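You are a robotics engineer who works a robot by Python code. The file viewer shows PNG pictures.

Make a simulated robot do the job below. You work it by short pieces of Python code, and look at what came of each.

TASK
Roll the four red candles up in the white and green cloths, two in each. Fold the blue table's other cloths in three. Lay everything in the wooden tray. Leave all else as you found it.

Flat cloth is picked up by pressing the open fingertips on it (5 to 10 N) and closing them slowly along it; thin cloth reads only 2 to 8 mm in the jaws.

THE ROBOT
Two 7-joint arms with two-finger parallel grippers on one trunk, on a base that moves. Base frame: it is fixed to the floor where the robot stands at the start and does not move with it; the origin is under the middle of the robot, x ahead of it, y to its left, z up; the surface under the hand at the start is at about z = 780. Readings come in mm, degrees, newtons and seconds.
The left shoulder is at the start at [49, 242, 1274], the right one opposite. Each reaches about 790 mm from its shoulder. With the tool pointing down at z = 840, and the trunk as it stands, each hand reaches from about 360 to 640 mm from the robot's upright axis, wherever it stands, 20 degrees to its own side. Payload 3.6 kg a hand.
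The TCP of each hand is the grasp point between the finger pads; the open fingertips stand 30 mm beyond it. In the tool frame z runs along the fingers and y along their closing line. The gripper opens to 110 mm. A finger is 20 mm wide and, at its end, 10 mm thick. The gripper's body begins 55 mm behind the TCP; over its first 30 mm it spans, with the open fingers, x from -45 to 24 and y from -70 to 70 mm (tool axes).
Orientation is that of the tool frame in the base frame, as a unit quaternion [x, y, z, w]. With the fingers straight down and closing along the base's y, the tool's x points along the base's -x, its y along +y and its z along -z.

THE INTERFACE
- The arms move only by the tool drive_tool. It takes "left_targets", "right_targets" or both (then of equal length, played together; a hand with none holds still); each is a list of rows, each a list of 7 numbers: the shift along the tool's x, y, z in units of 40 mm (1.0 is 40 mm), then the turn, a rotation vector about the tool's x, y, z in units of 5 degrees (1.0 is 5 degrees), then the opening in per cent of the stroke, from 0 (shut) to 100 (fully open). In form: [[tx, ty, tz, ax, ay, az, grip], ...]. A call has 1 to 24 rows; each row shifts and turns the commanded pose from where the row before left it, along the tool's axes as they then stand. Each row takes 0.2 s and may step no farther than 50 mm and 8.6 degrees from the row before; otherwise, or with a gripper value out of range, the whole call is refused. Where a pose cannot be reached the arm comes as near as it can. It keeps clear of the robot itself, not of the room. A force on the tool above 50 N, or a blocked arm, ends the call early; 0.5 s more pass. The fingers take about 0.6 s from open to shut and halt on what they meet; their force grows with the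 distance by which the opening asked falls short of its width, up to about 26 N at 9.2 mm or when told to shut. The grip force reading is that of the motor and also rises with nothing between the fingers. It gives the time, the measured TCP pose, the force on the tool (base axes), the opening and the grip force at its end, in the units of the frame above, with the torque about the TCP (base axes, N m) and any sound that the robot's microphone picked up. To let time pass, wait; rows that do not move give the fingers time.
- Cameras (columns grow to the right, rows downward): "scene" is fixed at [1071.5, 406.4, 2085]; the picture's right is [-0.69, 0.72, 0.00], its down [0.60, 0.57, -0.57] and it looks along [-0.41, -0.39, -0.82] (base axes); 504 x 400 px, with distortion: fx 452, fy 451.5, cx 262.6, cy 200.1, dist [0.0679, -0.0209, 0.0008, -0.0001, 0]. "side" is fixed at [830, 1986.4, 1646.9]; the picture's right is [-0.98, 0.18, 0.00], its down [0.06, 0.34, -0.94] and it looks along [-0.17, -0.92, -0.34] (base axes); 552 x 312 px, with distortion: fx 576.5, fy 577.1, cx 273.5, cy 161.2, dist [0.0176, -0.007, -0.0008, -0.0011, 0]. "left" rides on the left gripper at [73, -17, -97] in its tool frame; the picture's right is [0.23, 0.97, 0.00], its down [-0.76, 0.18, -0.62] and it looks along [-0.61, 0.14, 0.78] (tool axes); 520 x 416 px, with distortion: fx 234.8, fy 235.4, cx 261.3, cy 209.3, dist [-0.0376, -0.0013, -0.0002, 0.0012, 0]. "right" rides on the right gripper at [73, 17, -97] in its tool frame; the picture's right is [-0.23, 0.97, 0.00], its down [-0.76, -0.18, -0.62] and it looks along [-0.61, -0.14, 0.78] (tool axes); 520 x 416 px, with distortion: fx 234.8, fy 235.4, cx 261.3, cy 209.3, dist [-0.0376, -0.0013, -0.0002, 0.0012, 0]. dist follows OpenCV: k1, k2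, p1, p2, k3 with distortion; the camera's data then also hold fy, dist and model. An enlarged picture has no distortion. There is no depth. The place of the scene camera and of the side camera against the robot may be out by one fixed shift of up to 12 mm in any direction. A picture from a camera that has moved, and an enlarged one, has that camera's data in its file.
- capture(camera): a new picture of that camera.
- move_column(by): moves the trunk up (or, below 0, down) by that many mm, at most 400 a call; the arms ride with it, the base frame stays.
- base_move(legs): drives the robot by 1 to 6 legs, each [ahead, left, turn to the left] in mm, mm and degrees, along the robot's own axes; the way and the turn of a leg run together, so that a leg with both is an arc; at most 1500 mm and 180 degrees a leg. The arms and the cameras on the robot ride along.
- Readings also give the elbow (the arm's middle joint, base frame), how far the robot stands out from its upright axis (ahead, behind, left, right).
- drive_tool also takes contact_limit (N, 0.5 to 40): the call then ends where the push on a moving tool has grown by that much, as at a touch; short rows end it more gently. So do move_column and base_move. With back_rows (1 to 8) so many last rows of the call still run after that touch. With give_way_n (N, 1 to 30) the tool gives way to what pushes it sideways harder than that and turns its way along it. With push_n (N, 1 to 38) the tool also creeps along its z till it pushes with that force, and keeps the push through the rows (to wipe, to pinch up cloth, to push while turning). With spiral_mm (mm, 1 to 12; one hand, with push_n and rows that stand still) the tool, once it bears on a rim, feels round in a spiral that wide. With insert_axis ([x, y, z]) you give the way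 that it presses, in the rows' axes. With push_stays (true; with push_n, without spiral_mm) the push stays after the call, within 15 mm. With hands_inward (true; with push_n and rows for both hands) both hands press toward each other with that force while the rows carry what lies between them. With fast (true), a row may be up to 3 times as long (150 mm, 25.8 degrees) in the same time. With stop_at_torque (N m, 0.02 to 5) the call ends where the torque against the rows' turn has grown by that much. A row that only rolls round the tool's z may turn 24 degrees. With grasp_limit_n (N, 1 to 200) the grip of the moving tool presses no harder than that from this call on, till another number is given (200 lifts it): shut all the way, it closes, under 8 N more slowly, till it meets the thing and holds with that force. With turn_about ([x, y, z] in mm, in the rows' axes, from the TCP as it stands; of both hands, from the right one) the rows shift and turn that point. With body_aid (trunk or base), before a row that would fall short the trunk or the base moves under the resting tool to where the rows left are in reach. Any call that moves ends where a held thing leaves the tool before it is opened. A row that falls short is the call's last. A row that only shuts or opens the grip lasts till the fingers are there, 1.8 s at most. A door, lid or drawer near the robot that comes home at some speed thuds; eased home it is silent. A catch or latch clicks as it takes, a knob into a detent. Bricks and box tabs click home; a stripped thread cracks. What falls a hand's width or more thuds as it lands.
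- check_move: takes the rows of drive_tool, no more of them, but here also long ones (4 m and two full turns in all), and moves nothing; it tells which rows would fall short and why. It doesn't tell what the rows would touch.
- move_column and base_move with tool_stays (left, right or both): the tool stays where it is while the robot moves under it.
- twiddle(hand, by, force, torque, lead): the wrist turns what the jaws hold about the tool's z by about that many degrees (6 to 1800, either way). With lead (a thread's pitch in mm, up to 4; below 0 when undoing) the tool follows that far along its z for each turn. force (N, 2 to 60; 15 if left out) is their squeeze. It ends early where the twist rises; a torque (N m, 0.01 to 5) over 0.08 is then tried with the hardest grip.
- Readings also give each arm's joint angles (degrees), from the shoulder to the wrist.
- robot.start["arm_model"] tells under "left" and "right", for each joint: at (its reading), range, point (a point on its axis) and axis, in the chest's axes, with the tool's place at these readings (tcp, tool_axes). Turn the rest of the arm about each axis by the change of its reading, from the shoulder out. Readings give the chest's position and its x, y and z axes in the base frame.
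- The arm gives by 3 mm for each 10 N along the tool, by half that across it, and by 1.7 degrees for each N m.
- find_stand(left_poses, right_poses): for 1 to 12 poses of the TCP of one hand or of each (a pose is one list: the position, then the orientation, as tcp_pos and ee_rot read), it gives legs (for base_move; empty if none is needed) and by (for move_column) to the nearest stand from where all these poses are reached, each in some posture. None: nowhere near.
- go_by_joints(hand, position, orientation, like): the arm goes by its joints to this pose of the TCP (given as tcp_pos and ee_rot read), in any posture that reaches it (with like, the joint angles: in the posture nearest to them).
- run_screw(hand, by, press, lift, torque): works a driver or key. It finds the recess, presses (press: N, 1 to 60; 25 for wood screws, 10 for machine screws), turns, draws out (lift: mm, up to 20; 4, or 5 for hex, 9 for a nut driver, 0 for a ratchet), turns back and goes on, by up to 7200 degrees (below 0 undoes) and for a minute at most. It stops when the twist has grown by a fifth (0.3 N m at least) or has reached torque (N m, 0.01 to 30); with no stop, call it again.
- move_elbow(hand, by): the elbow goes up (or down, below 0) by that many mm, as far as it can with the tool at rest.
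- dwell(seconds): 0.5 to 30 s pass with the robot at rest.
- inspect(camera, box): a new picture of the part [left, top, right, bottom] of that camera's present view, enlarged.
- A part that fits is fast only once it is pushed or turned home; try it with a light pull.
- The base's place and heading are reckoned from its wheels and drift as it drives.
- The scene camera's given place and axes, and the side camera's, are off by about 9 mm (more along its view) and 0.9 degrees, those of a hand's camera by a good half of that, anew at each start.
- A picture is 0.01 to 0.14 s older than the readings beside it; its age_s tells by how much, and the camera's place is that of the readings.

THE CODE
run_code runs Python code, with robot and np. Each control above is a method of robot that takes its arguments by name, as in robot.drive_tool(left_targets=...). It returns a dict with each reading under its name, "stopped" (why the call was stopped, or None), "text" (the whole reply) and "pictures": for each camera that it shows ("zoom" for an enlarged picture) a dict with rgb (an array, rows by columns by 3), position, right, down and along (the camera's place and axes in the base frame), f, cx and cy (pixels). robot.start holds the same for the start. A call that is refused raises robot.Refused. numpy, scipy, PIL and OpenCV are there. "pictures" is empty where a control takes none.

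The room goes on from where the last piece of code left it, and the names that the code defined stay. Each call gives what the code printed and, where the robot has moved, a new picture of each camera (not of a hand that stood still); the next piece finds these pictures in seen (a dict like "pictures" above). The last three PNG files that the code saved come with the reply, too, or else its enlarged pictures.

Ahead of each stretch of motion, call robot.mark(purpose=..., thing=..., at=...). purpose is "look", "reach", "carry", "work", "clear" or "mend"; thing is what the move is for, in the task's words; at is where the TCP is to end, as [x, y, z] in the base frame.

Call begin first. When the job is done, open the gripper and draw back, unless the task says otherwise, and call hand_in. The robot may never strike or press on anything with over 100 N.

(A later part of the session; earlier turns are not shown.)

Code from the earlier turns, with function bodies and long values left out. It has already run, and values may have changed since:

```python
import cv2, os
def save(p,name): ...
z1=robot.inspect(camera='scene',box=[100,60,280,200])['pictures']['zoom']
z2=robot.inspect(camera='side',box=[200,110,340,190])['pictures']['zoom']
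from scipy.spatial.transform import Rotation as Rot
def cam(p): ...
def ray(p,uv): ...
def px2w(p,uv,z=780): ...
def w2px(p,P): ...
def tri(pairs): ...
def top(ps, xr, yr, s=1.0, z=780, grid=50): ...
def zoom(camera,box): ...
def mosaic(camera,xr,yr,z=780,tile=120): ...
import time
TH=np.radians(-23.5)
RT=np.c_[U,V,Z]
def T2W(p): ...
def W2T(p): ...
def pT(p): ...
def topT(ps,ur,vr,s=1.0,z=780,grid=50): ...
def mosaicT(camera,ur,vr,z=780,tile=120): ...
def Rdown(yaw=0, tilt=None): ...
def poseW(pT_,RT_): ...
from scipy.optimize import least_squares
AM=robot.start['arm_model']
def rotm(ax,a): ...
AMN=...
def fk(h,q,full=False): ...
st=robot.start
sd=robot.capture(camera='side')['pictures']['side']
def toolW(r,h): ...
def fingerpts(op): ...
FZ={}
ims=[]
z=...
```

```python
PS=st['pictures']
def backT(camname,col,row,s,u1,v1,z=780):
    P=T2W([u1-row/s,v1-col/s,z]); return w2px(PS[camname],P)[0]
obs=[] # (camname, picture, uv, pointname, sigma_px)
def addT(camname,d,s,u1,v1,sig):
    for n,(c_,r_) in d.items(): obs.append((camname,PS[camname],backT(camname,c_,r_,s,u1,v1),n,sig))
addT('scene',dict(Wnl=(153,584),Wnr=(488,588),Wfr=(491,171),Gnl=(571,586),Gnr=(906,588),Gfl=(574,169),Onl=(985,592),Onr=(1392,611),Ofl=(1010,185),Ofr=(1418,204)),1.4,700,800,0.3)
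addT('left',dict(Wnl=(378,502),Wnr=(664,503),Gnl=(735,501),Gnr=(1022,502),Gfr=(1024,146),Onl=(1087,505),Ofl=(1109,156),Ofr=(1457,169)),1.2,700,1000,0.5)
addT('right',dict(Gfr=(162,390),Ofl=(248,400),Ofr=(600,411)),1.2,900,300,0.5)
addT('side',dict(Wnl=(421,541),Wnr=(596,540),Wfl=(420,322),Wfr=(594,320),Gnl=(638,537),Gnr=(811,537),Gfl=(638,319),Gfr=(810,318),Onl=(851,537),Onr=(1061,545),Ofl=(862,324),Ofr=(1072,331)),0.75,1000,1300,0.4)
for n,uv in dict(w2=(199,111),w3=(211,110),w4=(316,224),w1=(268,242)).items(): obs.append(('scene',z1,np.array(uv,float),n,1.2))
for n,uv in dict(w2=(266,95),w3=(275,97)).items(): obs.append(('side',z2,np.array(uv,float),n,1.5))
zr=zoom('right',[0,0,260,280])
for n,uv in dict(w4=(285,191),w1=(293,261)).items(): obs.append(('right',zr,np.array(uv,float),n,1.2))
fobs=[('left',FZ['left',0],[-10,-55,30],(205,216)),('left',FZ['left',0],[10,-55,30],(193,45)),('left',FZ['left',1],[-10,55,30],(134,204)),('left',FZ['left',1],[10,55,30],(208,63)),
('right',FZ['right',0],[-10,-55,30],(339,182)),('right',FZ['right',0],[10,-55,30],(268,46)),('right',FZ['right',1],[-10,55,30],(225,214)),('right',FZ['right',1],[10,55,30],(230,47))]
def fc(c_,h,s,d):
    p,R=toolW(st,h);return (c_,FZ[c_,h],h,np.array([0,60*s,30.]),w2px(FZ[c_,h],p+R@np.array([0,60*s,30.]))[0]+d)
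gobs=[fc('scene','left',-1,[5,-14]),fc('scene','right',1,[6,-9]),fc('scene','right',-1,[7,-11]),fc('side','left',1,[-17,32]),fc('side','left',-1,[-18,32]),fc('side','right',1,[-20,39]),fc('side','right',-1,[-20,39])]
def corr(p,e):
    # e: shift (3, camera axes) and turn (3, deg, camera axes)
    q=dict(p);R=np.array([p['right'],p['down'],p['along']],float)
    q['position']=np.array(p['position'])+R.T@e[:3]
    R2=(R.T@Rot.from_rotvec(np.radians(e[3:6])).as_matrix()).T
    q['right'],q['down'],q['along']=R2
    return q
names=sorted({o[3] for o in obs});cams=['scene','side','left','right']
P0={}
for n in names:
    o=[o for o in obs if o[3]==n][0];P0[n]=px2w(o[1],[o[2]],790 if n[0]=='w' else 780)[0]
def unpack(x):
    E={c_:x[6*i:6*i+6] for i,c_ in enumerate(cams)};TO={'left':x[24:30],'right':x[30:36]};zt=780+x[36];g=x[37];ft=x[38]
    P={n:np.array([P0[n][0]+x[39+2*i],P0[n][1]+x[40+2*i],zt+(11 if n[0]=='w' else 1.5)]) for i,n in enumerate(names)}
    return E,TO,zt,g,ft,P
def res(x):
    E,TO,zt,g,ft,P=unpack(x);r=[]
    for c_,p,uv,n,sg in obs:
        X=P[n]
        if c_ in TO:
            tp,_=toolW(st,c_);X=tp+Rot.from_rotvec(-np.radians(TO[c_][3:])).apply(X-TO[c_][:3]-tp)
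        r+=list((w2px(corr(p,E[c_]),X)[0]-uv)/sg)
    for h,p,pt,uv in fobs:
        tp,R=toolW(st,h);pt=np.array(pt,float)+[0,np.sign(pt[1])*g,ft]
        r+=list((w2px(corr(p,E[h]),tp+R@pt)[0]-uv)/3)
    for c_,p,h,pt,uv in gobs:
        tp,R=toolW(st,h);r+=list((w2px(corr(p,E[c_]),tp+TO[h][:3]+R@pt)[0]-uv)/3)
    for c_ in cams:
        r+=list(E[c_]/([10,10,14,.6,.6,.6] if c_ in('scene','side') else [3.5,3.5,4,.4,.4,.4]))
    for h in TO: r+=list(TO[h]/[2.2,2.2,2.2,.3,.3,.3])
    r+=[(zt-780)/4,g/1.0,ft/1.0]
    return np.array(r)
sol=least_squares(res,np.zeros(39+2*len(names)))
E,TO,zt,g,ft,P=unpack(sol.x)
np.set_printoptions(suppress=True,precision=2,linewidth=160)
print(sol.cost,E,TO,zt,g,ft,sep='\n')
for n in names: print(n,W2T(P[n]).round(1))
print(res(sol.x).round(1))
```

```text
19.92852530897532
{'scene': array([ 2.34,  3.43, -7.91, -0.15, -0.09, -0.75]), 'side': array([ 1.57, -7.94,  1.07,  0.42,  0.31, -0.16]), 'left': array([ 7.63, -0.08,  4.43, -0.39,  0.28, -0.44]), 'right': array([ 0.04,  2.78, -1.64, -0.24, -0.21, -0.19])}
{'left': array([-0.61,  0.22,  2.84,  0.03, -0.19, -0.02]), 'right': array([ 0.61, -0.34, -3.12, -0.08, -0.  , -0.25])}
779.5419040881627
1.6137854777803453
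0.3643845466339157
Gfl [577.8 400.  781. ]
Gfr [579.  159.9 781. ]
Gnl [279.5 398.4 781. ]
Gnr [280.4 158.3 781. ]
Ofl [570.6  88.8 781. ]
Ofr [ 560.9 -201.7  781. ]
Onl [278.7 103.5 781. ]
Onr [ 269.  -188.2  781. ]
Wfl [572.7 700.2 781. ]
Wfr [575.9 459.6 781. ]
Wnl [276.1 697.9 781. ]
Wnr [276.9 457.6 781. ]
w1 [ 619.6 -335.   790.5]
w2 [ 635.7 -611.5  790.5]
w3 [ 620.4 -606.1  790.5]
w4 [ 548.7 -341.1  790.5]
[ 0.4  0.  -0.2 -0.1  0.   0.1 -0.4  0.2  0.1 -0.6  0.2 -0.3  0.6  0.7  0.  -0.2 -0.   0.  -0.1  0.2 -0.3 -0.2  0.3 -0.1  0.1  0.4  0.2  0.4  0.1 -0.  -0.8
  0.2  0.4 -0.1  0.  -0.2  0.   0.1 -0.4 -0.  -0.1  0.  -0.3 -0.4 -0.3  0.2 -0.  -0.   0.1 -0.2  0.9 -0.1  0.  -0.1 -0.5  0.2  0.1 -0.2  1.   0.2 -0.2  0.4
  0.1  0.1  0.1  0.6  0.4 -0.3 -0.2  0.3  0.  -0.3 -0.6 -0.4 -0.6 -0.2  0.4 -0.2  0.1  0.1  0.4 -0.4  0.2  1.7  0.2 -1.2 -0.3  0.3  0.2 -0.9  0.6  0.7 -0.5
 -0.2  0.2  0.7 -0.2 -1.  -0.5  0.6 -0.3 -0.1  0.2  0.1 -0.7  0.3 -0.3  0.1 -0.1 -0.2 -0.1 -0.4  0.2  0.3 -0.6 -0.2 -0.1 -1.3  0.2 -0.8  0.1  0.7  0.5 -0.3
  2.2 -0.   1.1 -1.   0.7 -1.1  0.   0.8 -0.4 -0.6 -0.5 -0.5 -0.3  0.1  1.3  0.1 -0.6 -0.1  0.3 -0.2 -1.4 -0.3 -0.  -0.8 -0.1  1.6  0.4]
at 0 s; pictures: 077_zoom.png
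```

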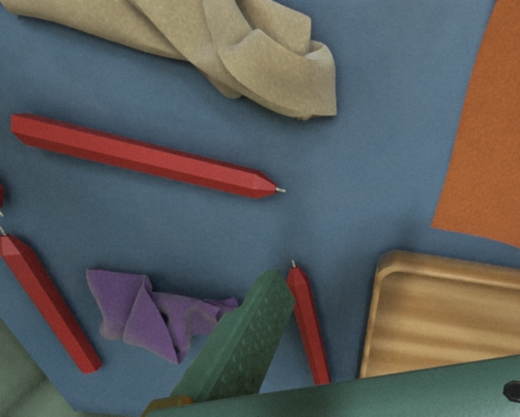

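```python
CAL={k:v.copy() for k,v in E.items()}
def C(camname,p): return corr(p,CAL[camname])
def cap(camname): return C(camname,robot.capture(camera=camname)['pictures'][camname])
def zc(camname,box): return C(camname,zoom(camname,box))
def mos(camname,ur,vr,z=780,tile=120): return [C(camname,p) for p in mosaicT(camname,ur,vr,z,tile)]
def view(camname,ur,vr,s=2,z=780,tile=None,grid=50):
    tile=tile or (110 if camname in('scene','side') else 260)
    return topT(mos(camname,ur,vr,z,tile),ur,vr,s,z,grid)
def zat(camname,pT_,w):
    b=cap(camname);c=w2px(b,T2W(pT_))[0];H,W=b['rgb'].shape[:2];hh=w*H/W
    l=min(max(c[0]-w/2,0),W-w);t=min(max(c[1]-hh/2,0),H-hh)
    return zc(camname,[l,t,l+w,t+hh])
def triT(pairs):
    X,e=tri(pairs);return W2T(X).round(1),e
def pxT(p,uv,z=780): return W2T(px2w(p,uv,z)).round(1)
save(view('scene',(230,980),(-760,-150),s=1.5,z=791),'t1.png')
a=zc('scene',[0,0,130,103]);b=zc('side',[170,30,300,103])
save(np.vstack([cv2.copyMakeBorder(a['rgb'],0,0,0,48,0),b['rgb']]),'t2.png');print(a['rgb'].shape)
save(view('right',(380,900),(-720,-200),s=1.8,z=791),'t3.png')
```

```text
(396, 504, 3)
at 0 s; pictures: t1.png, t2.png, t3.png
```

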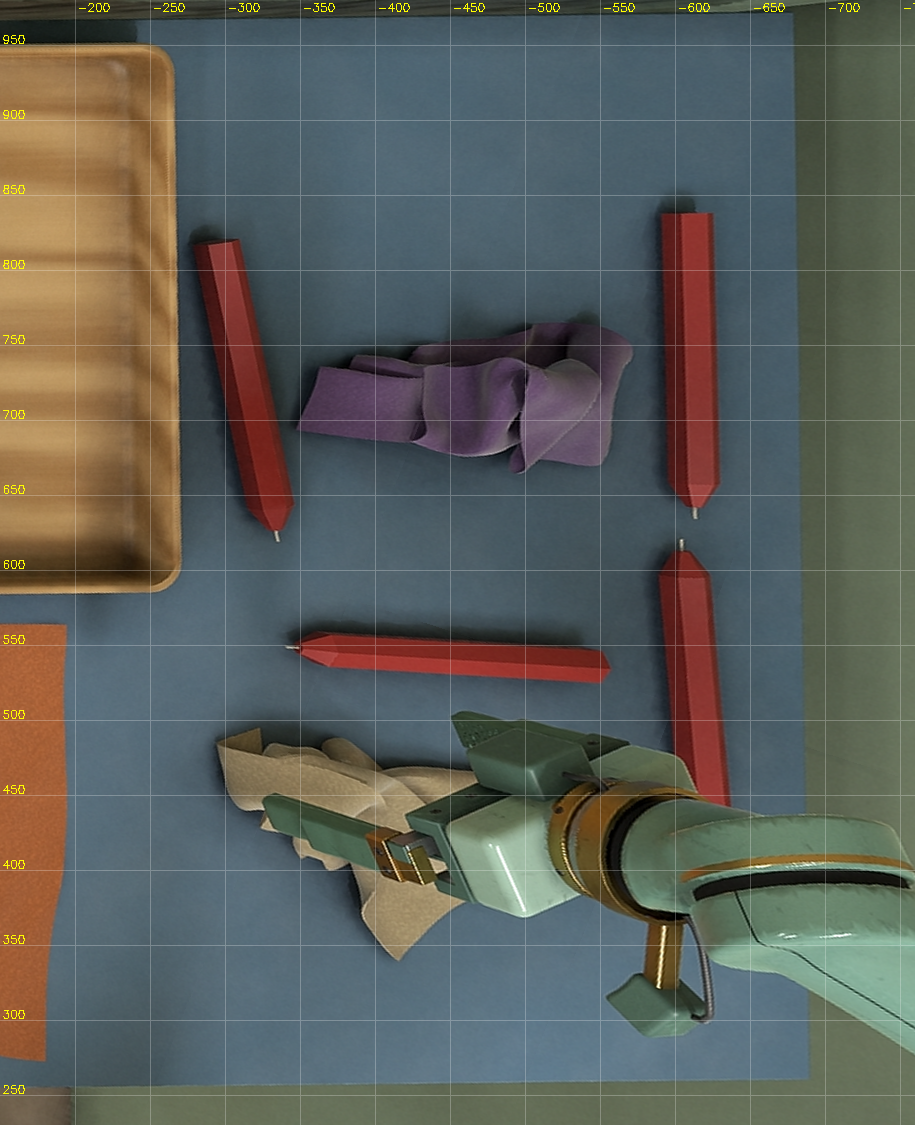

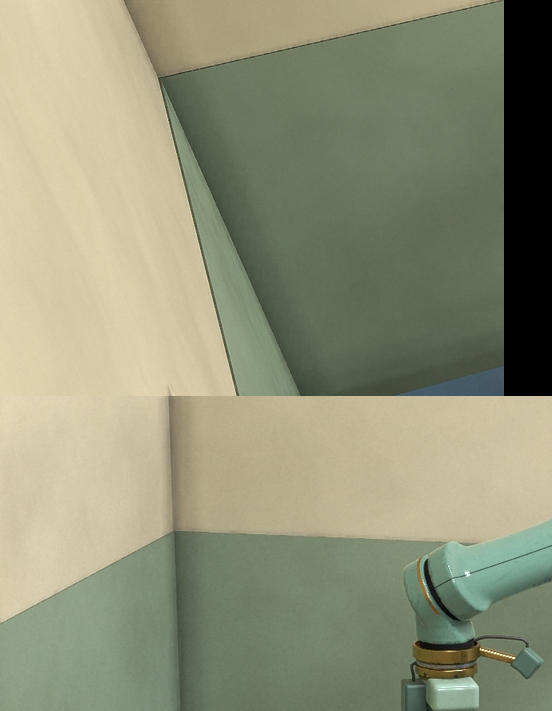

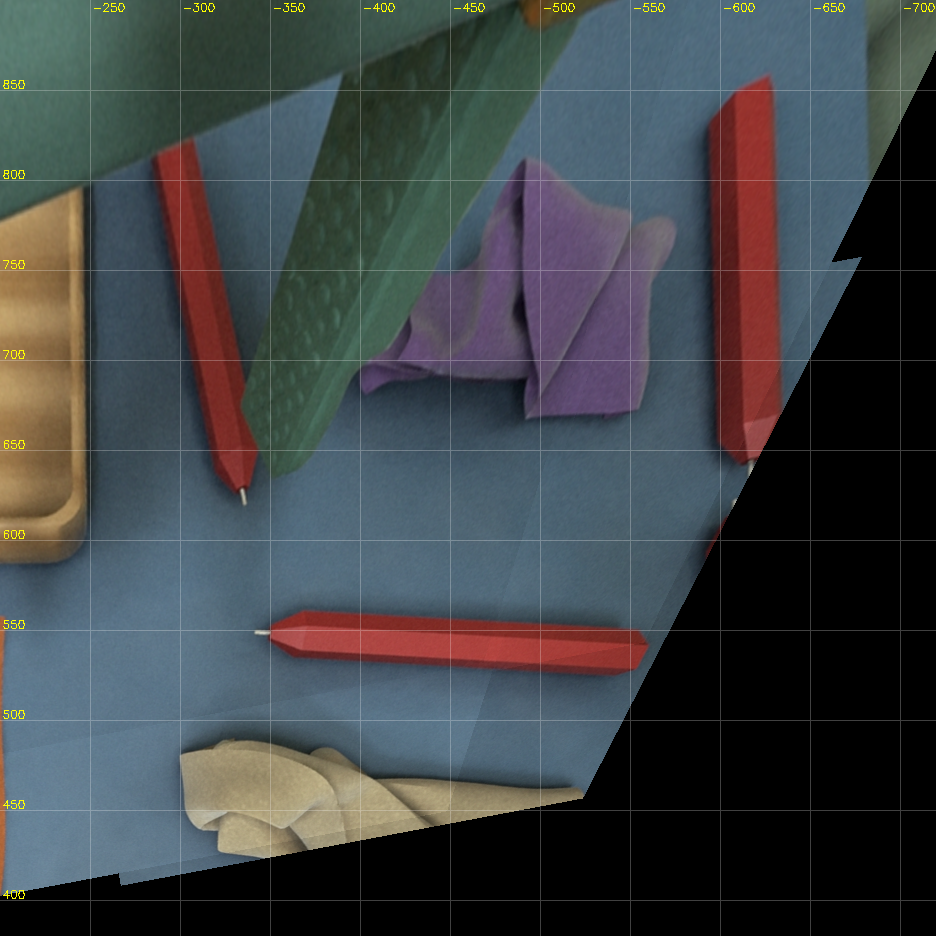

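```python
print(triT([(a,(161,78)),(b,(174,531-396))]))
# wall line in the scene picture, at the height of the colour border
Xc,_=triT([(a,(161,78)),(b,(174,531-396))])
print(pxT(a,[(500,1)],Xc[2]))
sd=zc('side',[200,110,340,190])
print(pxT(sd,[(431,103),(115,85)],791))
s1=zat('side',[520,-560,790],70);s2=zat('scene',[720,-470,790],110)
save(s1,'t1.png');save(s2,'t2.png')
s3=zat('side',[400,-400,790],60);save(s3,'t3.png')
```

```text
(array([ 988.8, -789.4, 1118.9]), [0.2, 0.2])
[[ 675.  -795.6 1118.9]]
[[ 418.4 -625.1  791. ]
 [ 838.3 -604.8  791. ]]
at 0 s; pictures: t1.png, t2.png, t3.png
```

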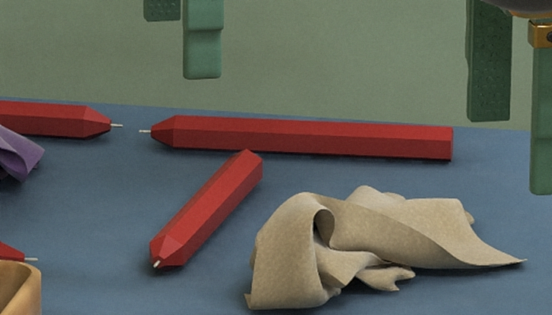

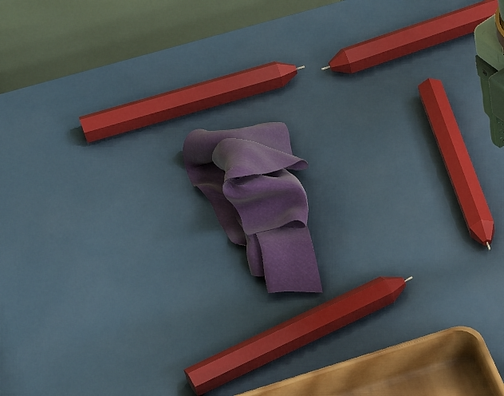

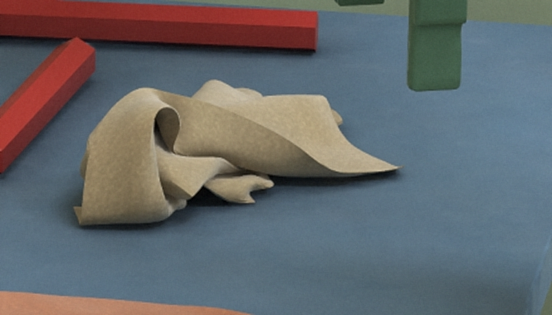

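```python
from scipy.spatial.transform import Slerp
from scipy.interpolate import PchipInterpolator, CubicSpline
S={'r':st,'grip':{'left':100.,'right':100.},'DR':np.zeros(3),'off':{'left':np.zeros(3),'right':np.zeros(3)}}
def Rz(d): return rotm([0,0,1],np.radians(d))
def told2T(p,R=None):
    D=Rz(S['DR'][2]);q=D@W2T(p)+[S['DR'][0],S['DR'][1],0]
    return q if R is None else (q,D@RT.T@R)
def T2told(p,R=None):
    D=Rz(S['DR'][2]);q=T2W(D.T@(np.array(p,float)-[S['DR'][0],S['DR'][1],0]))
    return q if R is None else (q,RT@D.T@R)
def pose(h,r=None):
    p,R=told2T(*toolW(r or S['r'],h));return p+S['off'][h],R
def base():
    x,y,hd=S['r']['robot x, y, heading'];p=told2T([x,y,0]);return np.array([p[0],p[1],hd-np.degrees(TH)+S['DR'][2]])
def C(camname,p):
    q=corr(p,CAL[camname])
    if camname in('left','right'):
        q['position']=T2W(told2T(q['position'])+S['off'][camname]);D=Rz(S['DR'][2])
        for k in('right','down','along'): q[k]=D@q[k]
    return q
def Rt(yaw=0,lean=0,side=0):
    # lean>0: fingers point toward the tool's -x (ahead at yaw 0); side: about the tool's x
    return Rz(yaw)@np.diag([-1.,1,-1])@rotm([0,1,0],np.radians(-lean))@rotm([1,0,0],np.radians(side))
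def tip2tcp(tip,R): return np.array(tip,float)-30*R[:,2]
def upd(r,quiet=False):
    if 'left_tcp_pos' in r: S['r']=r
    if not quiet: rep(r)
    return r
def rep(r=None):
    r=r or S['r']
    print('t',r['t'],'stopped:',r['stopped'],'base',base().round(1),'chest z',r['chest position'][2])
    for h in('left','right'):
        p,R=pose(h,r)
        print(' ',h[0],'tcp',p.round(1),'z',R[:,2].round(2),'y',R[:,1].round(2),'F',W2T(r[h+'_wrist_force']).round(1),'op',r[h+'_opening'],'ff',r[h+'_finger_force'],'elb',told2T(r[h+'_elbow']).round(),'q',np.round(r[h+'_joint angles']).astype(int))
    known=set(st.keys())
    for k in r:
        if k not in known: print('  ',k,':',r[k])
    for line in r['text'].split('\n'):
        if line.split(':')[0] not in r: print('  >',line)
def mkrows(p,R,poses):
    rows=[]
    for q,Q,g in poses:
        d=R.T@(q-p)/40;w=np.degrees(Rot.from_matrix(R.T@Q).as_rotvec())/5
        rows.append([*map(float,d),*map(float,w),float(np.clip(g,0,100))]);p,R=q,Q
    return rows
def plan(wp,step=40,rstep=8,ease=True,nmin=1,smooth=True):
    # wp: {hand:[(pos,R or None,opening mm or None),...]}, equal lengths; gives the poses of the rows
    W={}
    for h,l in wp.items():
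        p,R=pose(h);g=S['grip'][h];L=[(p,R,g)]
        for w in l:
            w=list(w)+[None]*(3-len(w))
            p=p if w[0] is None else np.array(w[0],float);R=R if w[1] is None else w[1];g=g if w[2] is None else w[2]/1.1
            L.append((p,R,g))
        W[h]=L
    n=len(L)
    seg=[max(max(np.linalg.norm(L[i+1][0]-L[i][0])/step,np.degrees(Rot.from_matrix(L[i][1].T@L[i+1][1]).magnitude())/rstep,0.05) for L in W.values()) for i in range(n-1)]
    s=np.r_[0,np.cumsum(seg)]
    N=max(nmin,int(np.ceil(s[-1]+(1 if ease and s[-1]>2 else 0))))
    while True:
        v=np.ones(N)
        if ease and N>2: v[0]=v[-1]=0.5
        t=np.cumsum(v)/v.sum()*s[-1];t[-1]=s[-1];out={};ok=True
        for h,L in W.items():
            Pp=np.array([a[0] for a in L])
            Ps=PchipInterpolator(s,Pp)(t) if smooth and n>2 else np.array([np.interp(t,s,Pp[:,k]) for k in range(3)]).T
            Rs=Slerp(s,Rot.from_matrix([a[1] for a in L]))(t).as_matrix();G=np.interp(t,s,[a[2] for a in L])
            out[h]=list(zip(Ps,Rs,G));rw=np.array(mkrows(L[0][0],L[0][1],out[h]))
            if np.linalg.norm(rw[:,:3],axis=1).max()*40>49.5 or np.linalg.norm(rw[:,3:6],axis=1).max()*5>8.55: ok=False
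        if ok: return out
        N+=1
def check(wp,**k):
    out=plan(wp,**k);n=len(next(iter(out.values())))
    idx=np.unique(np.linspace(0,n-1,min(n,24)).round().astype(int))
    r=robot.check_move(**{h+'_targets':mkrows(*pose(h),[o[i] for i in idx]) for h,o in out.items()})
    print(n,'rows:',r['text']);return r
def play(out,quiet=False,**kw):
    rows={h:mkrows(*pose(h),o) for h,o in out.items()};n=len(next(iter(rows.values())))
    parts=int(np.ceil(n/24));cut=np.linspace(0,n,parts+1).round().astype(int)
    for i in range(parts):
        r=robot.drive_tool(**{h+'_targets':rw[cut[i]:cut[i+1]] for h,rw in rows.items()},**kw)
        for h in rows: S['grip'][h]=rows[h][cut[i+1]-1][6]
        upd(r,quiet=(quiet or i<parts-1) and not r['stopped'])
        if r['stopped']: break
    return r
def go(left=None,right=None,step=40,rstep=8,ease=True,nmin=1,smooth=True,quiet=False,**kw):
    wp={h:l for h,l in(('left',left),('right',right)) if l}
    return play(plan(wp,step,rstep,ease,nmin,smooth),quiet,**kw)
def mark(purpose,thing,at): robot.mark(purpose=purpose,thing=thing,at=[round(float(a),1) for a in T2told(at)])
def leg(u,v,hd):
    b=base();d=Rz(-b[2])[:2,:2]@(np.array([u,v])-b[:2]);th=np.radians(hd-b[2])
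    if abs(th)>1e-4:
        Vm=np.array([[np.sin(th),-(1-np.cos(th))],[1-np.cos(th),np.sin(th)]])/th;d=np.linalg.solve(Vm,d)
    return [float(d[0]),float(d[1]),float(hd-b[2])]
def rel(p,R,frm,to):
    # a pose meant for the stand frm, as it is with the same arm posture at the stand to
    D=Rz(to[2]-frm[2]);return D@(np.array(p,float)-[frm[0],frm[1],0])+[to[0],to[1],0],D@R
def ik(h,p,R,stand=None,dz=0,q0=None,elb=None):
    stand=base() if stand is None else np.array(stand,float)
    pp,RR=rel(p,R,stand,base());pw,Rw=T2told(pp,RR);Cx=np.array(S['r']['chest axes']).T
    pc=Cx.T@(pw-np.array(S['r']['chest position'])-[0,0,dz]);Rc=Cx.T@Rw
    q0=np.array(S['r'][h+'_joint angles'] if q0 is None else q0,float);m=AMN[h]
    def f(q):
        a,B,pts,_=fk(h,q,True);r=[*(a-pc),*(np.degrees(Rot.from_matrix(Rc.T@B).as_rotvec())*3),*((q-q0)*0.004)]
        if elb is not None: r.append((abs(pts[3][1])-elb)*0.05)
        return r
    s=least_squares(f,np.clip(q0,m['rng'][:,0]+2,m['rng'][:,1]-2),bounds=(m['rng'][:,0]+1,m['rng'][:,1]-1))
    a,B,pts,_=fk(h,s.x,True);e=told2T(Cx@pts[3]+S['r']['chest position'])+[0,0,dz];e,_=rel(e,np.eye(3),base(),stand)
    return s.x.round(),round(float(np.linalg.norm(s.fun[:6])),1),e.round()
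rep()
A1=(110,-240,-25)
RL=Rt(11.4,15);RR_=Rt(5.1,10)
gL=np.array([735,-311.5,791.]);gR=np.array([513,-614.5,791.])
for h,g_,R in(('left',gL,RL),('right',gR,RR_)):
    for dz in(20,130): print(h,ik(h,g_+[0,0,dz],R,A1))
hl=rel(gL+[0,0,140],RL,A1,base());hr=rel(gR+[0,0,140],RR_,A1,base())
print(hl[0],hr[0])
check({'left':[(*hl,46)],'right':[(*hr,56)]})
for yaw in(-90,0,90):
  for u in (300,450,620): print(yaw,u,ik('left',[u,680,810],Rt(yaw),(40,580,0),-60,q0=[40,50,-50,90,100,-90,60]),ik('right',[u,480,810],Rt(-yaw),(40,580,0),-60,q0=[40,50,-50,90,100,-90,60]))
```

```text
t 0.0 stopped: None base [ 1.3  2.5 23.4] chest z 1275.8
  l tcp [ 273.4   76.8 1032.2] z [-0.01  0.   -1.  ] y [-0.4   0.92  0.  ] F [0. 0. 0.] op 110.0 ff 0.0 elb [ 228.  362. 1201.] q [  81    5  -89  116  118 -118  150]
  r tcp [ 511.5 -244.1  987.7] z [-0.    0.01 -1.  ] y [-0.4   0.91  0.01] F [0. 0. 0.] op 110.0 ff 0.0 elb [ 318. -456. 1226.] q [ 43  80 -52 112 108 -98  59]
left (array([ 69.,  11., -99.,  38.,  86., -66.,  93.]), 0.0, array([ 518., -131., 1134.]))
left (array([ 76.,  23., -90.,  63.,  88., -87., 107.]), 0.0, array([ 549.,  -78., 1179.]))
right (array([ 51.,  24., -68.,  68.,  74., -80.,  33.]), 0.0, array([ 207., -668., 1079.]))
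right (array([ 57.,  30., -64.,  85.,  86., -99.,  47.]), 0.0, array([ 203., -702., 1114.]))
[469.72 422.43 931.  ] [548.91  55.25 931.  ]
12 rows: every row is in reach
-90 300 (array([  40.,   33.,  -80.,  124.,   81., -118.,   34.]), 0.0, array([252., 965., 992.])) (array([  40.,   32.,  -80.,  124.,   81., -118.,   35.]), 0.0, array([254., 194., 991.]))
-90 450 (array([  50.,   25.,  -71.,   96.,   86., -111.,    9.]), 0.0, array([ 302.,  928., 1015.])) (array([  50.,   25.,  -71.,   96.,   86., -111.,   10.]), 0.0, array([ 304.,  231., 1015.]))
-90 620 (array([ 66.,   1., -67.,  33.,  84., -93., -32.]), 0.0, array([ 367.,  797., 1077.])) (array([ 66.,   0., -67.,  32.,  84., -93., -32.]), 0.0, array([ 367.,  362., 1077.]))
0 300 (array([  35.,   32.,  -75.,  124.,   81., -123.,  123.]), 0.0, array([234., 961., 977.])) (array([  35.,   31.,  -75.,  124.,   81., -123.,  124.]), 0.0, array([237., 199., 976.]))
0 450 (array([  48.,   25.,  -69.,   96.,   86., -112.,   99.]), 0.0, array([ 298.,  926., 1009.])) (array([  49.,   24.,  -69.,   96.,   86., -112.,  100.]), 0.0, array([ 299.,  233., 1009.]))
0 620 (array([ 66.,   0., -65.,  33.,  82., -93.,  57.]), 0.0, array([ 366.,  796., 1076.])) (array([ 66.,   0., -65.,  32.,  82., -93.,  58.]), 0.0, array([ 367.,  362., 1076.]))
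90 300 (array([ -13.,  -18.,  -19.,  124.,   32., -142.,  150.]), 0.0, array([ 22., 715., 926.])) (array([ -13.,  -18.,  -19.,  124.,   32., -142.,  151.]), 0.0, array([ 23., 442., 927.]))
90 450 (array([  20.,   -4.,  -22.,   96.,   60., -145.,  171.]), 0.0, array([193., 788., 922.])) (array([  20.,   -4.,  -22.,   96.,   60., -145.,  171.]), 0.0, array([193., 372., 922.]))
90 620 (array([ 65.,   0., -63.,  33.,  80., -94., 147.]), 0.0, array([ 365.,  795., 1074.])) (array([ 65.,  -0., -63.,  32.,  80., -94., 148.]), 0.0, array([ 365.,  364., 1074.]))
at 0 s; pictures: scene, side
```

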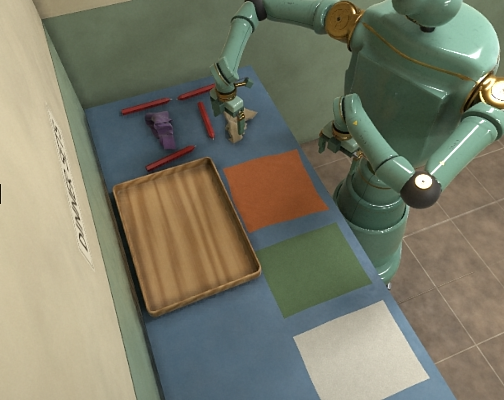

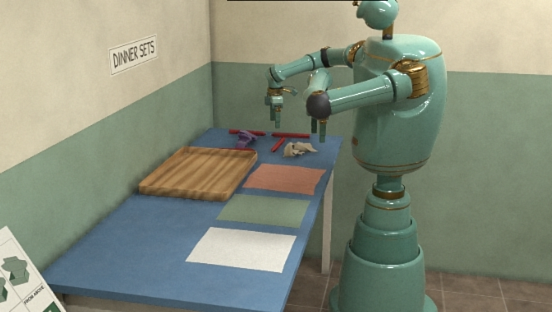

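```python
hl=rel(gL+[0,0,120],RL,A1,base());hr=rel(gR+[0,0,120],RR_,A1,base())
mark('reach','red candles',hl[0])
r=go(left=[(*hl,46)],right=[(*hr,56)])
print(r['stands out'],r['chest position'],r['chest axes'])
e,_=rel(told2T(r['right_elbow']),np.eye(3),base(),A1);print('right elbow at the stand',e)
```

```text
t 3.7 stopped: None base [ 1.3  2.5 23.4] chest z 1276.3
  l tcp [470.4 422.2 911.9] z [ 0.13  0.22 -0.97] y [-0.86  0.5  -0.  ] F [-0.   0.1  0. ] op 46.0 ff 0.1 elb [ 164.  430. 1148.] q [ 68  21 -76  62  80 -93 106]
  r tcp [548.6  54.9 911.1] z [ 0.1   0.14 -0.98] y [-0.8   0.59 -0.  ] F [0.3 0.1 0. ] op 55.0 ff 0.2 elb [ 400. -232. 1102.] q [  54   29  -60   84   83 -100   46]
   left joints allow a turn about the tool's z of : [270.0, -70.0]
   right joints allow a turn about the tool's z of : [130.0, -210.0]
[640.0, 270.0, 400.0, 450.0] [29.2, -0.1, 1276.3] [[0.9968, 0.0, -0.0798], [0.0, 1.0, 0.0], [0.0798, 0.0, 0.9968]]
right elbow at the stand [ 199.93 -693.96 1102.1 ]
at 4 s; pictures: scene, right, left, side
```

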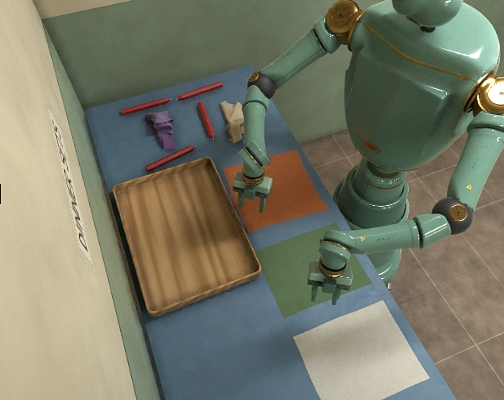

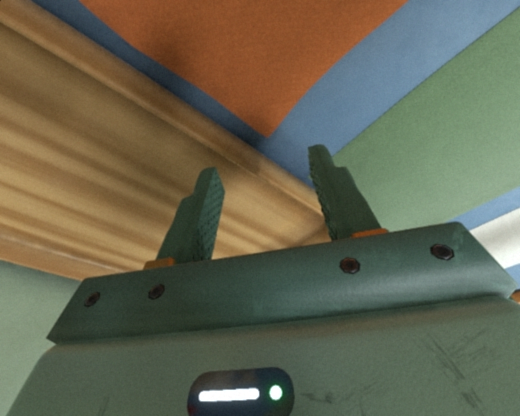

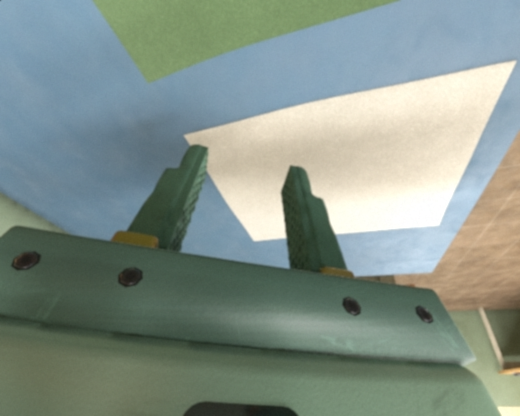

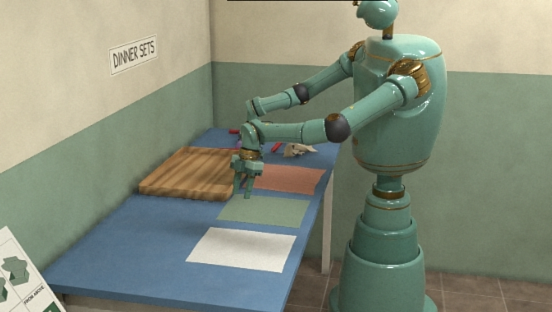

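```python
st2=S['r'];ims=[];NEW=[]
for h,ns in(('left',['Wfr','Wnr','Wfl','Wnl','Gfl']),('right',['Ofl'])):
    b=cap(h)
    for n in ns:
        c=w2px(b,P[n])[0];l=min(max(c[0]-45,0),430);t=min(max(c[1]-36,0),344)
        zraw=zoom(h,[l,t,l+90,t+72]);z=C(h,zraw);q=w2px(z,P[n])[0]
        gimg=cv2.GaussianBlur((z['rgb'][...,0].astype(np.float32)*0.6+z['rgb'][...,1]*0.4-z['rgb'][...,2]*0.7).astype(np.float32),(0,0),1.5)
        q2=cv2.cornerSubPix(gimg,np.array([[q]],np.float32),(22,22),(4,4),(3,50,0.01))[0,0]
        im=z['rgb'].copy();cv2.circle(im,tuple(q.round().astype(int)),3,(255,0,0),-1);cv2.circle(im,tuple(q2.round().astype(int)),3,(0,0,255),-1)
        ims.append(im);NEW.append((h,zraw,q2,n));print(h,n,q,q2,pxT(z,[q2],781),W2T(P[n]).round(1))
save(np.vstack([np.hstack(ims[:3]),np.hstack(ims[3:])]),'t1.png')
ims=[];FZ2={}
for h in('left','right'):
    p,R=toolW(st2,h);Pf=p+fingerpts(st2[h+'_opening']+2*g)@R.T;c=w2px(cap(h),Pf).mean(0)
    zraw=zoom(h,[c[0]-75,c[1]-55,c[0]+75,c[1]+65]);FZ2[h]=zraw;im=zraw['rgb'].copy()
    uv=w2px(C(h,zraw),Pf[[0,1,4,5]]);print(uv.round())
    for q in uv: cv2.circle(im,tuple(q.round().astype(int)),2,(255,255,0),-1)
    ims.append(im)
save(np.hstack(ims),'t2.png')
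save(view('scene',(300,830),(-680,-230),s=2,z=795),'t3.png')
```

```text
left Wfr [264.57 212.56] [258.05 203.49] [[576.  457.5 781. ]] [575.9 459.6 781. ]
left Wnr [475.92 209.67] [483.88 193.93] [[276.9 455.5 781. ]] [276.9 457.6 781. ]
left Wfl [261.77 209.29] [261.77 209.29] [[572.8 700.3 781. ]] [572.7 700.2 781. ]
left Wnl [258.85 210.  ] [270.47 197.59] [[274.9 691.8 781. ]] [276.1 697.9 781. ]
left Gfl [269.28 216.38] [286.11 226.39] [[576.2 402.2 781. ]] [577.8 400.  781. ]
right Ofl [262.4  210.69] [251.91 231.82] [[574.9  90.2 781. ]] [570.6  88.8 781. ]
[[121. 219.]
 [132. 115.]
 [387. 272.]
 [421. 178.]]
[[125. 270.]
 [ 89. 182.]
 [422. 212.]
 [410. 113.]]
at 4 s; pictures: t1.png, t2.png, t3.png
```

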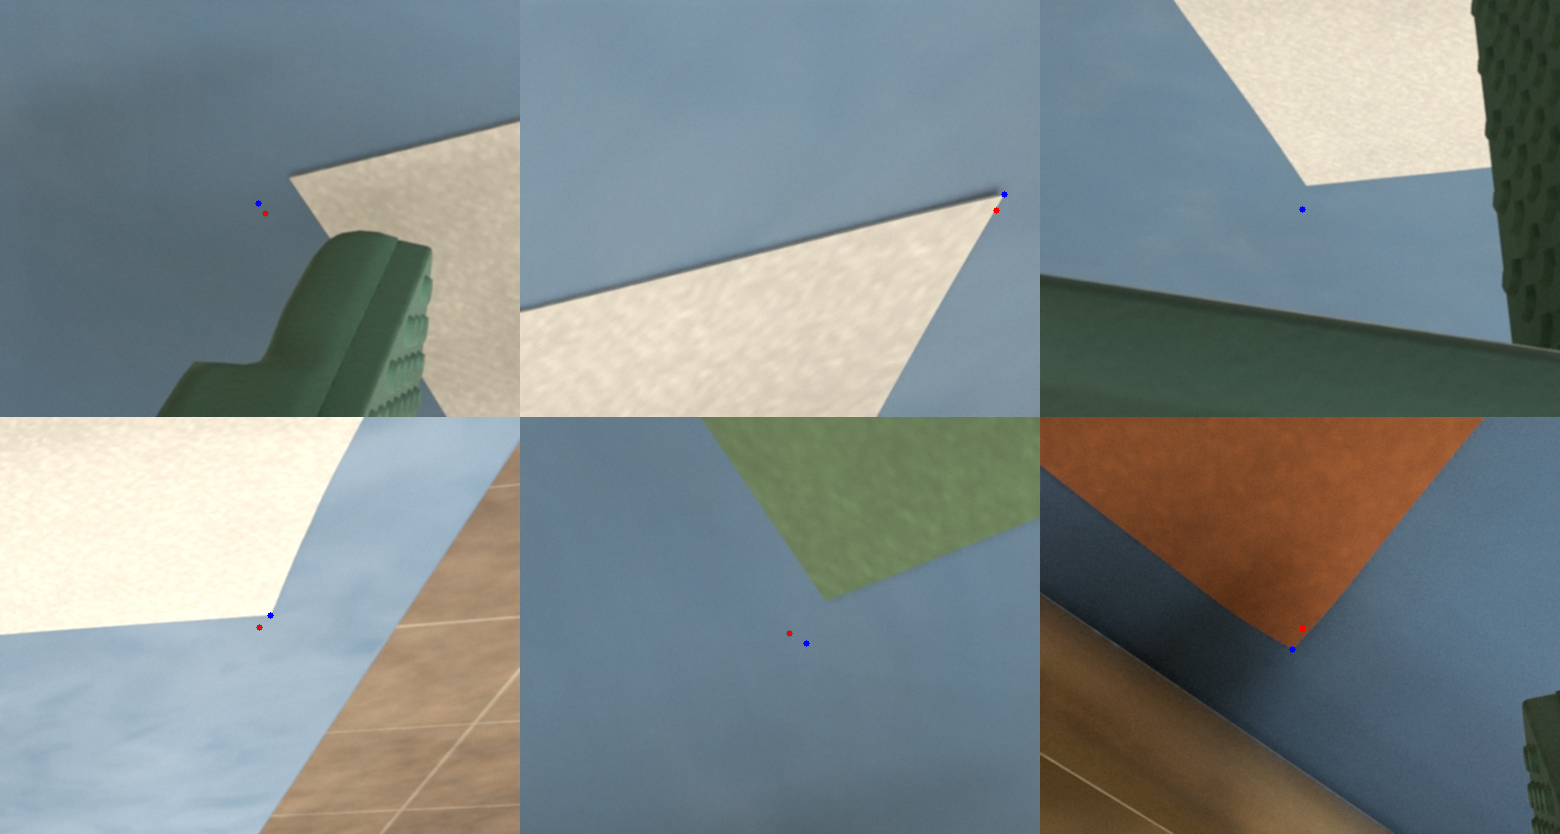

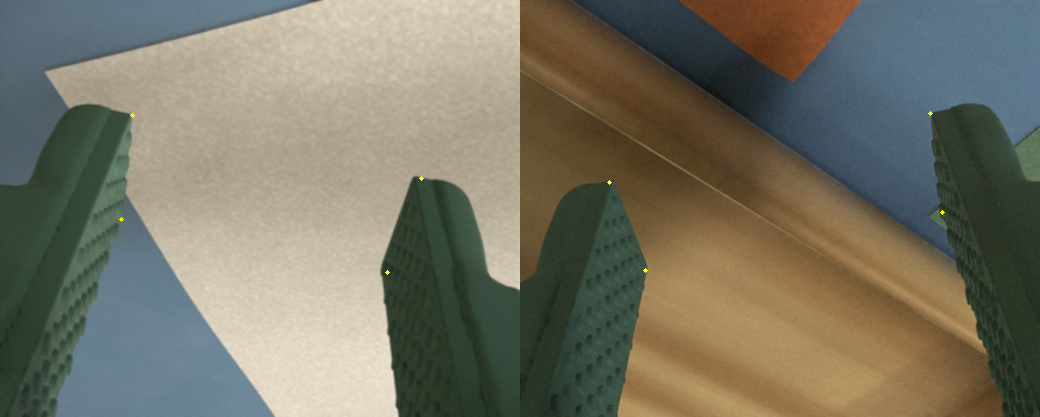

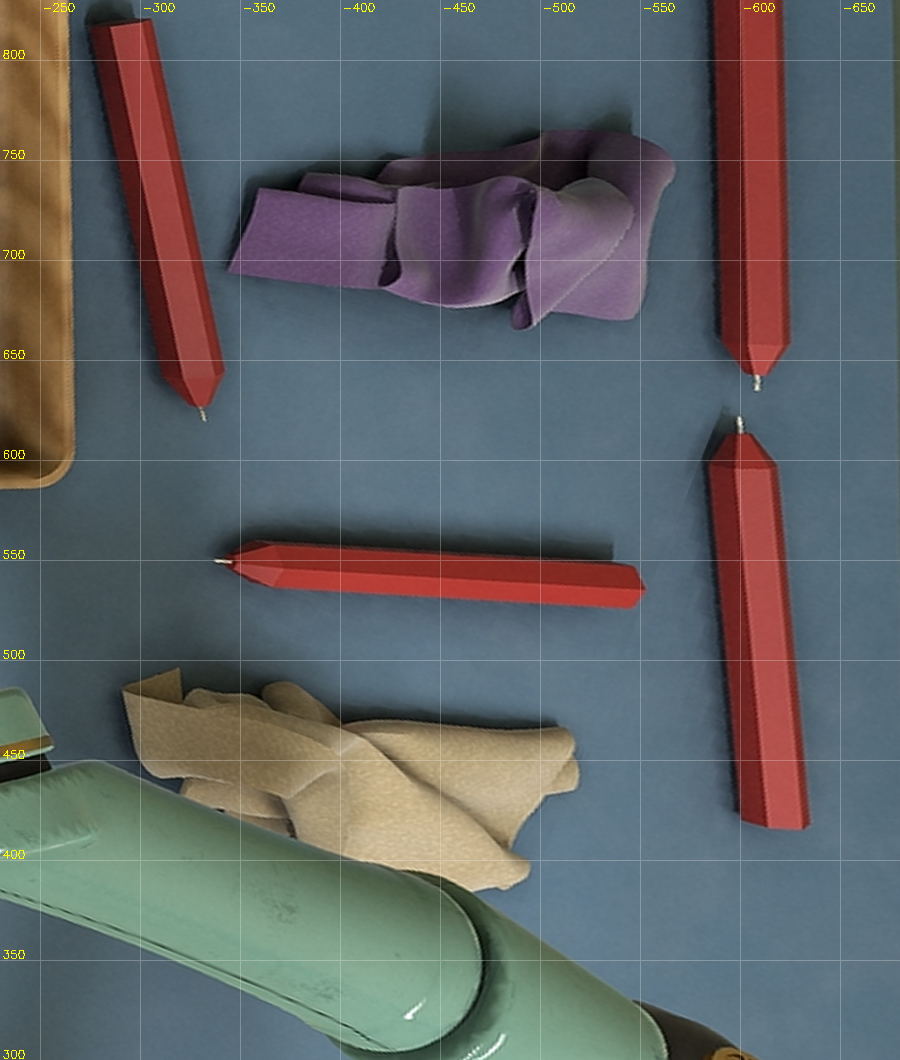

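```python
uvs=[(289,177),(484,194),(267,185),(270,198),(308,184),(252,232)]
obs2=[(h,z,np.array(uv,float),n) for (h,z,_,n),uv in zip(NEW,uvs)]
fobs2=[('left',FZ2['left'],[10,-23,30],(132,114)),('left',FZ2['left'],[-10,23,30],(382,272)),('left',FZ2['left'],[10,23,30],(416,177)),
('right',FZ2['right'],[-10,-27.5,30],(127,270)),('right',FZ2['right'],[10,-27.5,30],(89,182)),('right',FZ2['right'],[10,27.5,30],(411,113))]
n1=39+2*len(names)
def res2(x):
    r=list(res(x[:n1]));E,TO,zt,g,ft,P=unpack(x[:n1]);T2={'left':x[n1:n1+6],'right':x[n1+6:n1+12]}
    for h,p,uv,n in obs2:
        tp,_=toolW(st2,h);X=tp+Rot.from_rotvec(-np.radians(T2[h][3:])).apply(P[n]-T2[h][:3]-tp)
        r+=list((w2px(corr(p,E[h]),X)[0]-uv)/2.5)
    for h,p,pt,uv in fobs2:
        tp,R=toolW(st2,h);pt=np.array(pt,float)+[0,np.sign(pt[1])*g,ft];r+=list((w2px(corr(p,E[h]),tp+R@pt)[0]-uv)/2)
    for h in T2: r+=list(T2[h]/[2.2,2.2,2.2,.3,.3,.3])
    return np.array(r)
sol2=least_squares(res2,np.r_[sol.x,np.zeros(12)])
E,TO,zt,g,ft,P=unpack(sol2.x[:n1]);print(sol2.cost,E,TO,sol2.x[n1:],zt,g,ft,sep='\n')
for n in names: print(n,W2T(P[n]).round(1),end='; ')
CAL={k:v.copy() for k,v in E.items()}
mark('reach','red candles',rel(gL+[0,0,120],RL,A1,(35,-240,-25))[0])
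l=leg(35,-240,-25);print(l)
r=upd(robot.base_move(legs=[l]))
```

```text
32.687656480317656
{'scene': array([ 4.04,  2.34, -7.21, -0.23, -0.16, -0.73]), 'side': array([ 3.46, -7.04,  0.94,  0.4 ,  0.26, -0.1 ]), 'left': array([ 8.37,  0.08,  4.53, -0.4 ,  0.09, -0.59]), 'right': array([-0.17,  3.09, -1.17, -0.15, -0.16, -0.17])}
{'left': array([-0.49,  0.18,  1.29,  0.22, -0.16,  0.01]), 'right': array([ 1.05, -0.32, -4.32, -0.13, -0.03, -0.27])}
[ 2.8  -0.49  4.97 -0.27 -0.33  0.18 -3.17  0.46 -1.67  0.01  0.15  0.03]
777.8495322558184
1.3328393103586669
-0.08462023125458419
Gfl [577.5 400.5 779.3]; Gfr [579.7 160.3 779.3]; Gnl [279.7 398.7 779.3]; Gnr [280.8 158.6 779.3]; Ofl [571.3  89.2 779.3]; Ofr [ 561.5 -201.6  779.3]; Onl [279.  103.8 779.3]; Onr [ 269.6 -187.7  779.3]; Wfl [574.  698.4 779.3]; Wfr [576.1 459.1 779.3]; Wnl [275.9 698.2 779.3]; Wnr [277.4 458.2 779.3]; w1 [ 620.2 -334.9  788.8]; w2 [ 636.5 -611.2  788.8]; w3 [ 621.2 -605.7  788.8]; w4 [ 549.3 -341.   788.8]; [38.20911970623187, -249.38274859455677, -48.4]
t 6.6 stopped: None base [  34.5 -249.6  -26.1] chest z 1276.2
  l tcp [ 661.3 -336.   911.7] z [ 0.26  0.04 -0.97] y [-0.17  0.98 -0.  ] F [-0.2 -0.1  0. ] op 46.0 ff 0.0 elb [ 469.  -97. 1148.] q [ 68  21 -76  62  80 -93 106]
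  r tcp [ 432.  -633.4  910.9] z [ 0.17  0.01 -0.99] y [-0.07  1.   -0.  ] F [ 0.4 -0.2 -0.3] op 55.0 ff 0.0 elb [ 118. -705. 1102.] q [  54   29  -60   84   83 -100   46]
at 7 s; pictures: scene, right, left, side
```

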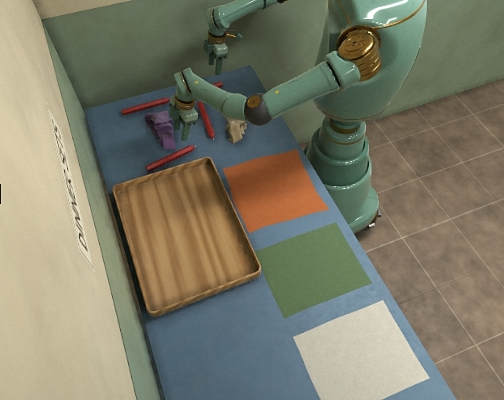

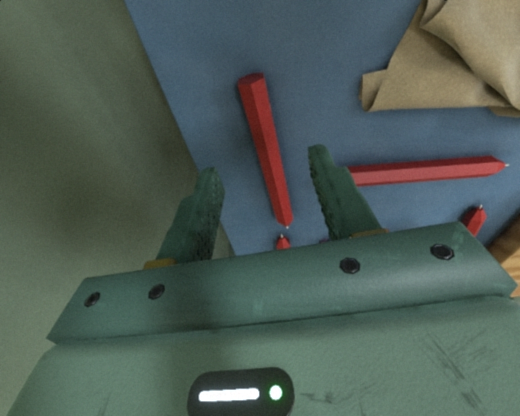

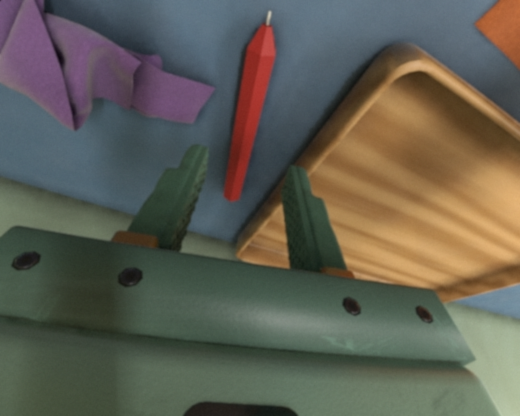

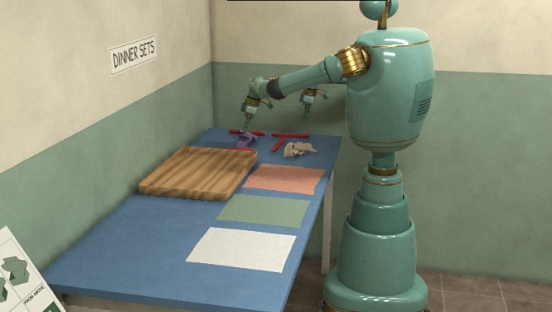

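```python
mark('reach','red candles',gL+[0,0,120])
r=upd(robot.base_move(legs=[leg(112,-238,-26)]))
a=view('left',(600,860),(-420,-200),s=3,z=789,grid=20);b=view('right',(390,650),(-720,-500),s=3,z=789,grid=20)
save(np.hstack([a,b]),'t1.png')
```

```text
t 8.7 stopped: None base [ 110.7 -239.4  -26.3] chest z 1276.2
  l tcp [ 739.2 -322.2  912. ] z [ 0.26  0.04 -0.97] y [-0.18  0.98 -0.  ] F [-0.2  0.1  0.1] op 46.0 ff 0.1 elb [ 546.  -84. 1148.] q [ 68  21 -76  62  80 -93 106]
  r tcp [ 510.6 -619.8  911.2] z [ 0.17  0.01 -0.99] y [-0.07  1.   -0.  ] F [ 0.  -0.1  0. ] op 55.0 ff 0.0 elb [ 197. -693. 1102.] q [  54   29  -60   84   83 -100   46]
at 9 s; pictures: scene, right, left, side, t1.png
```

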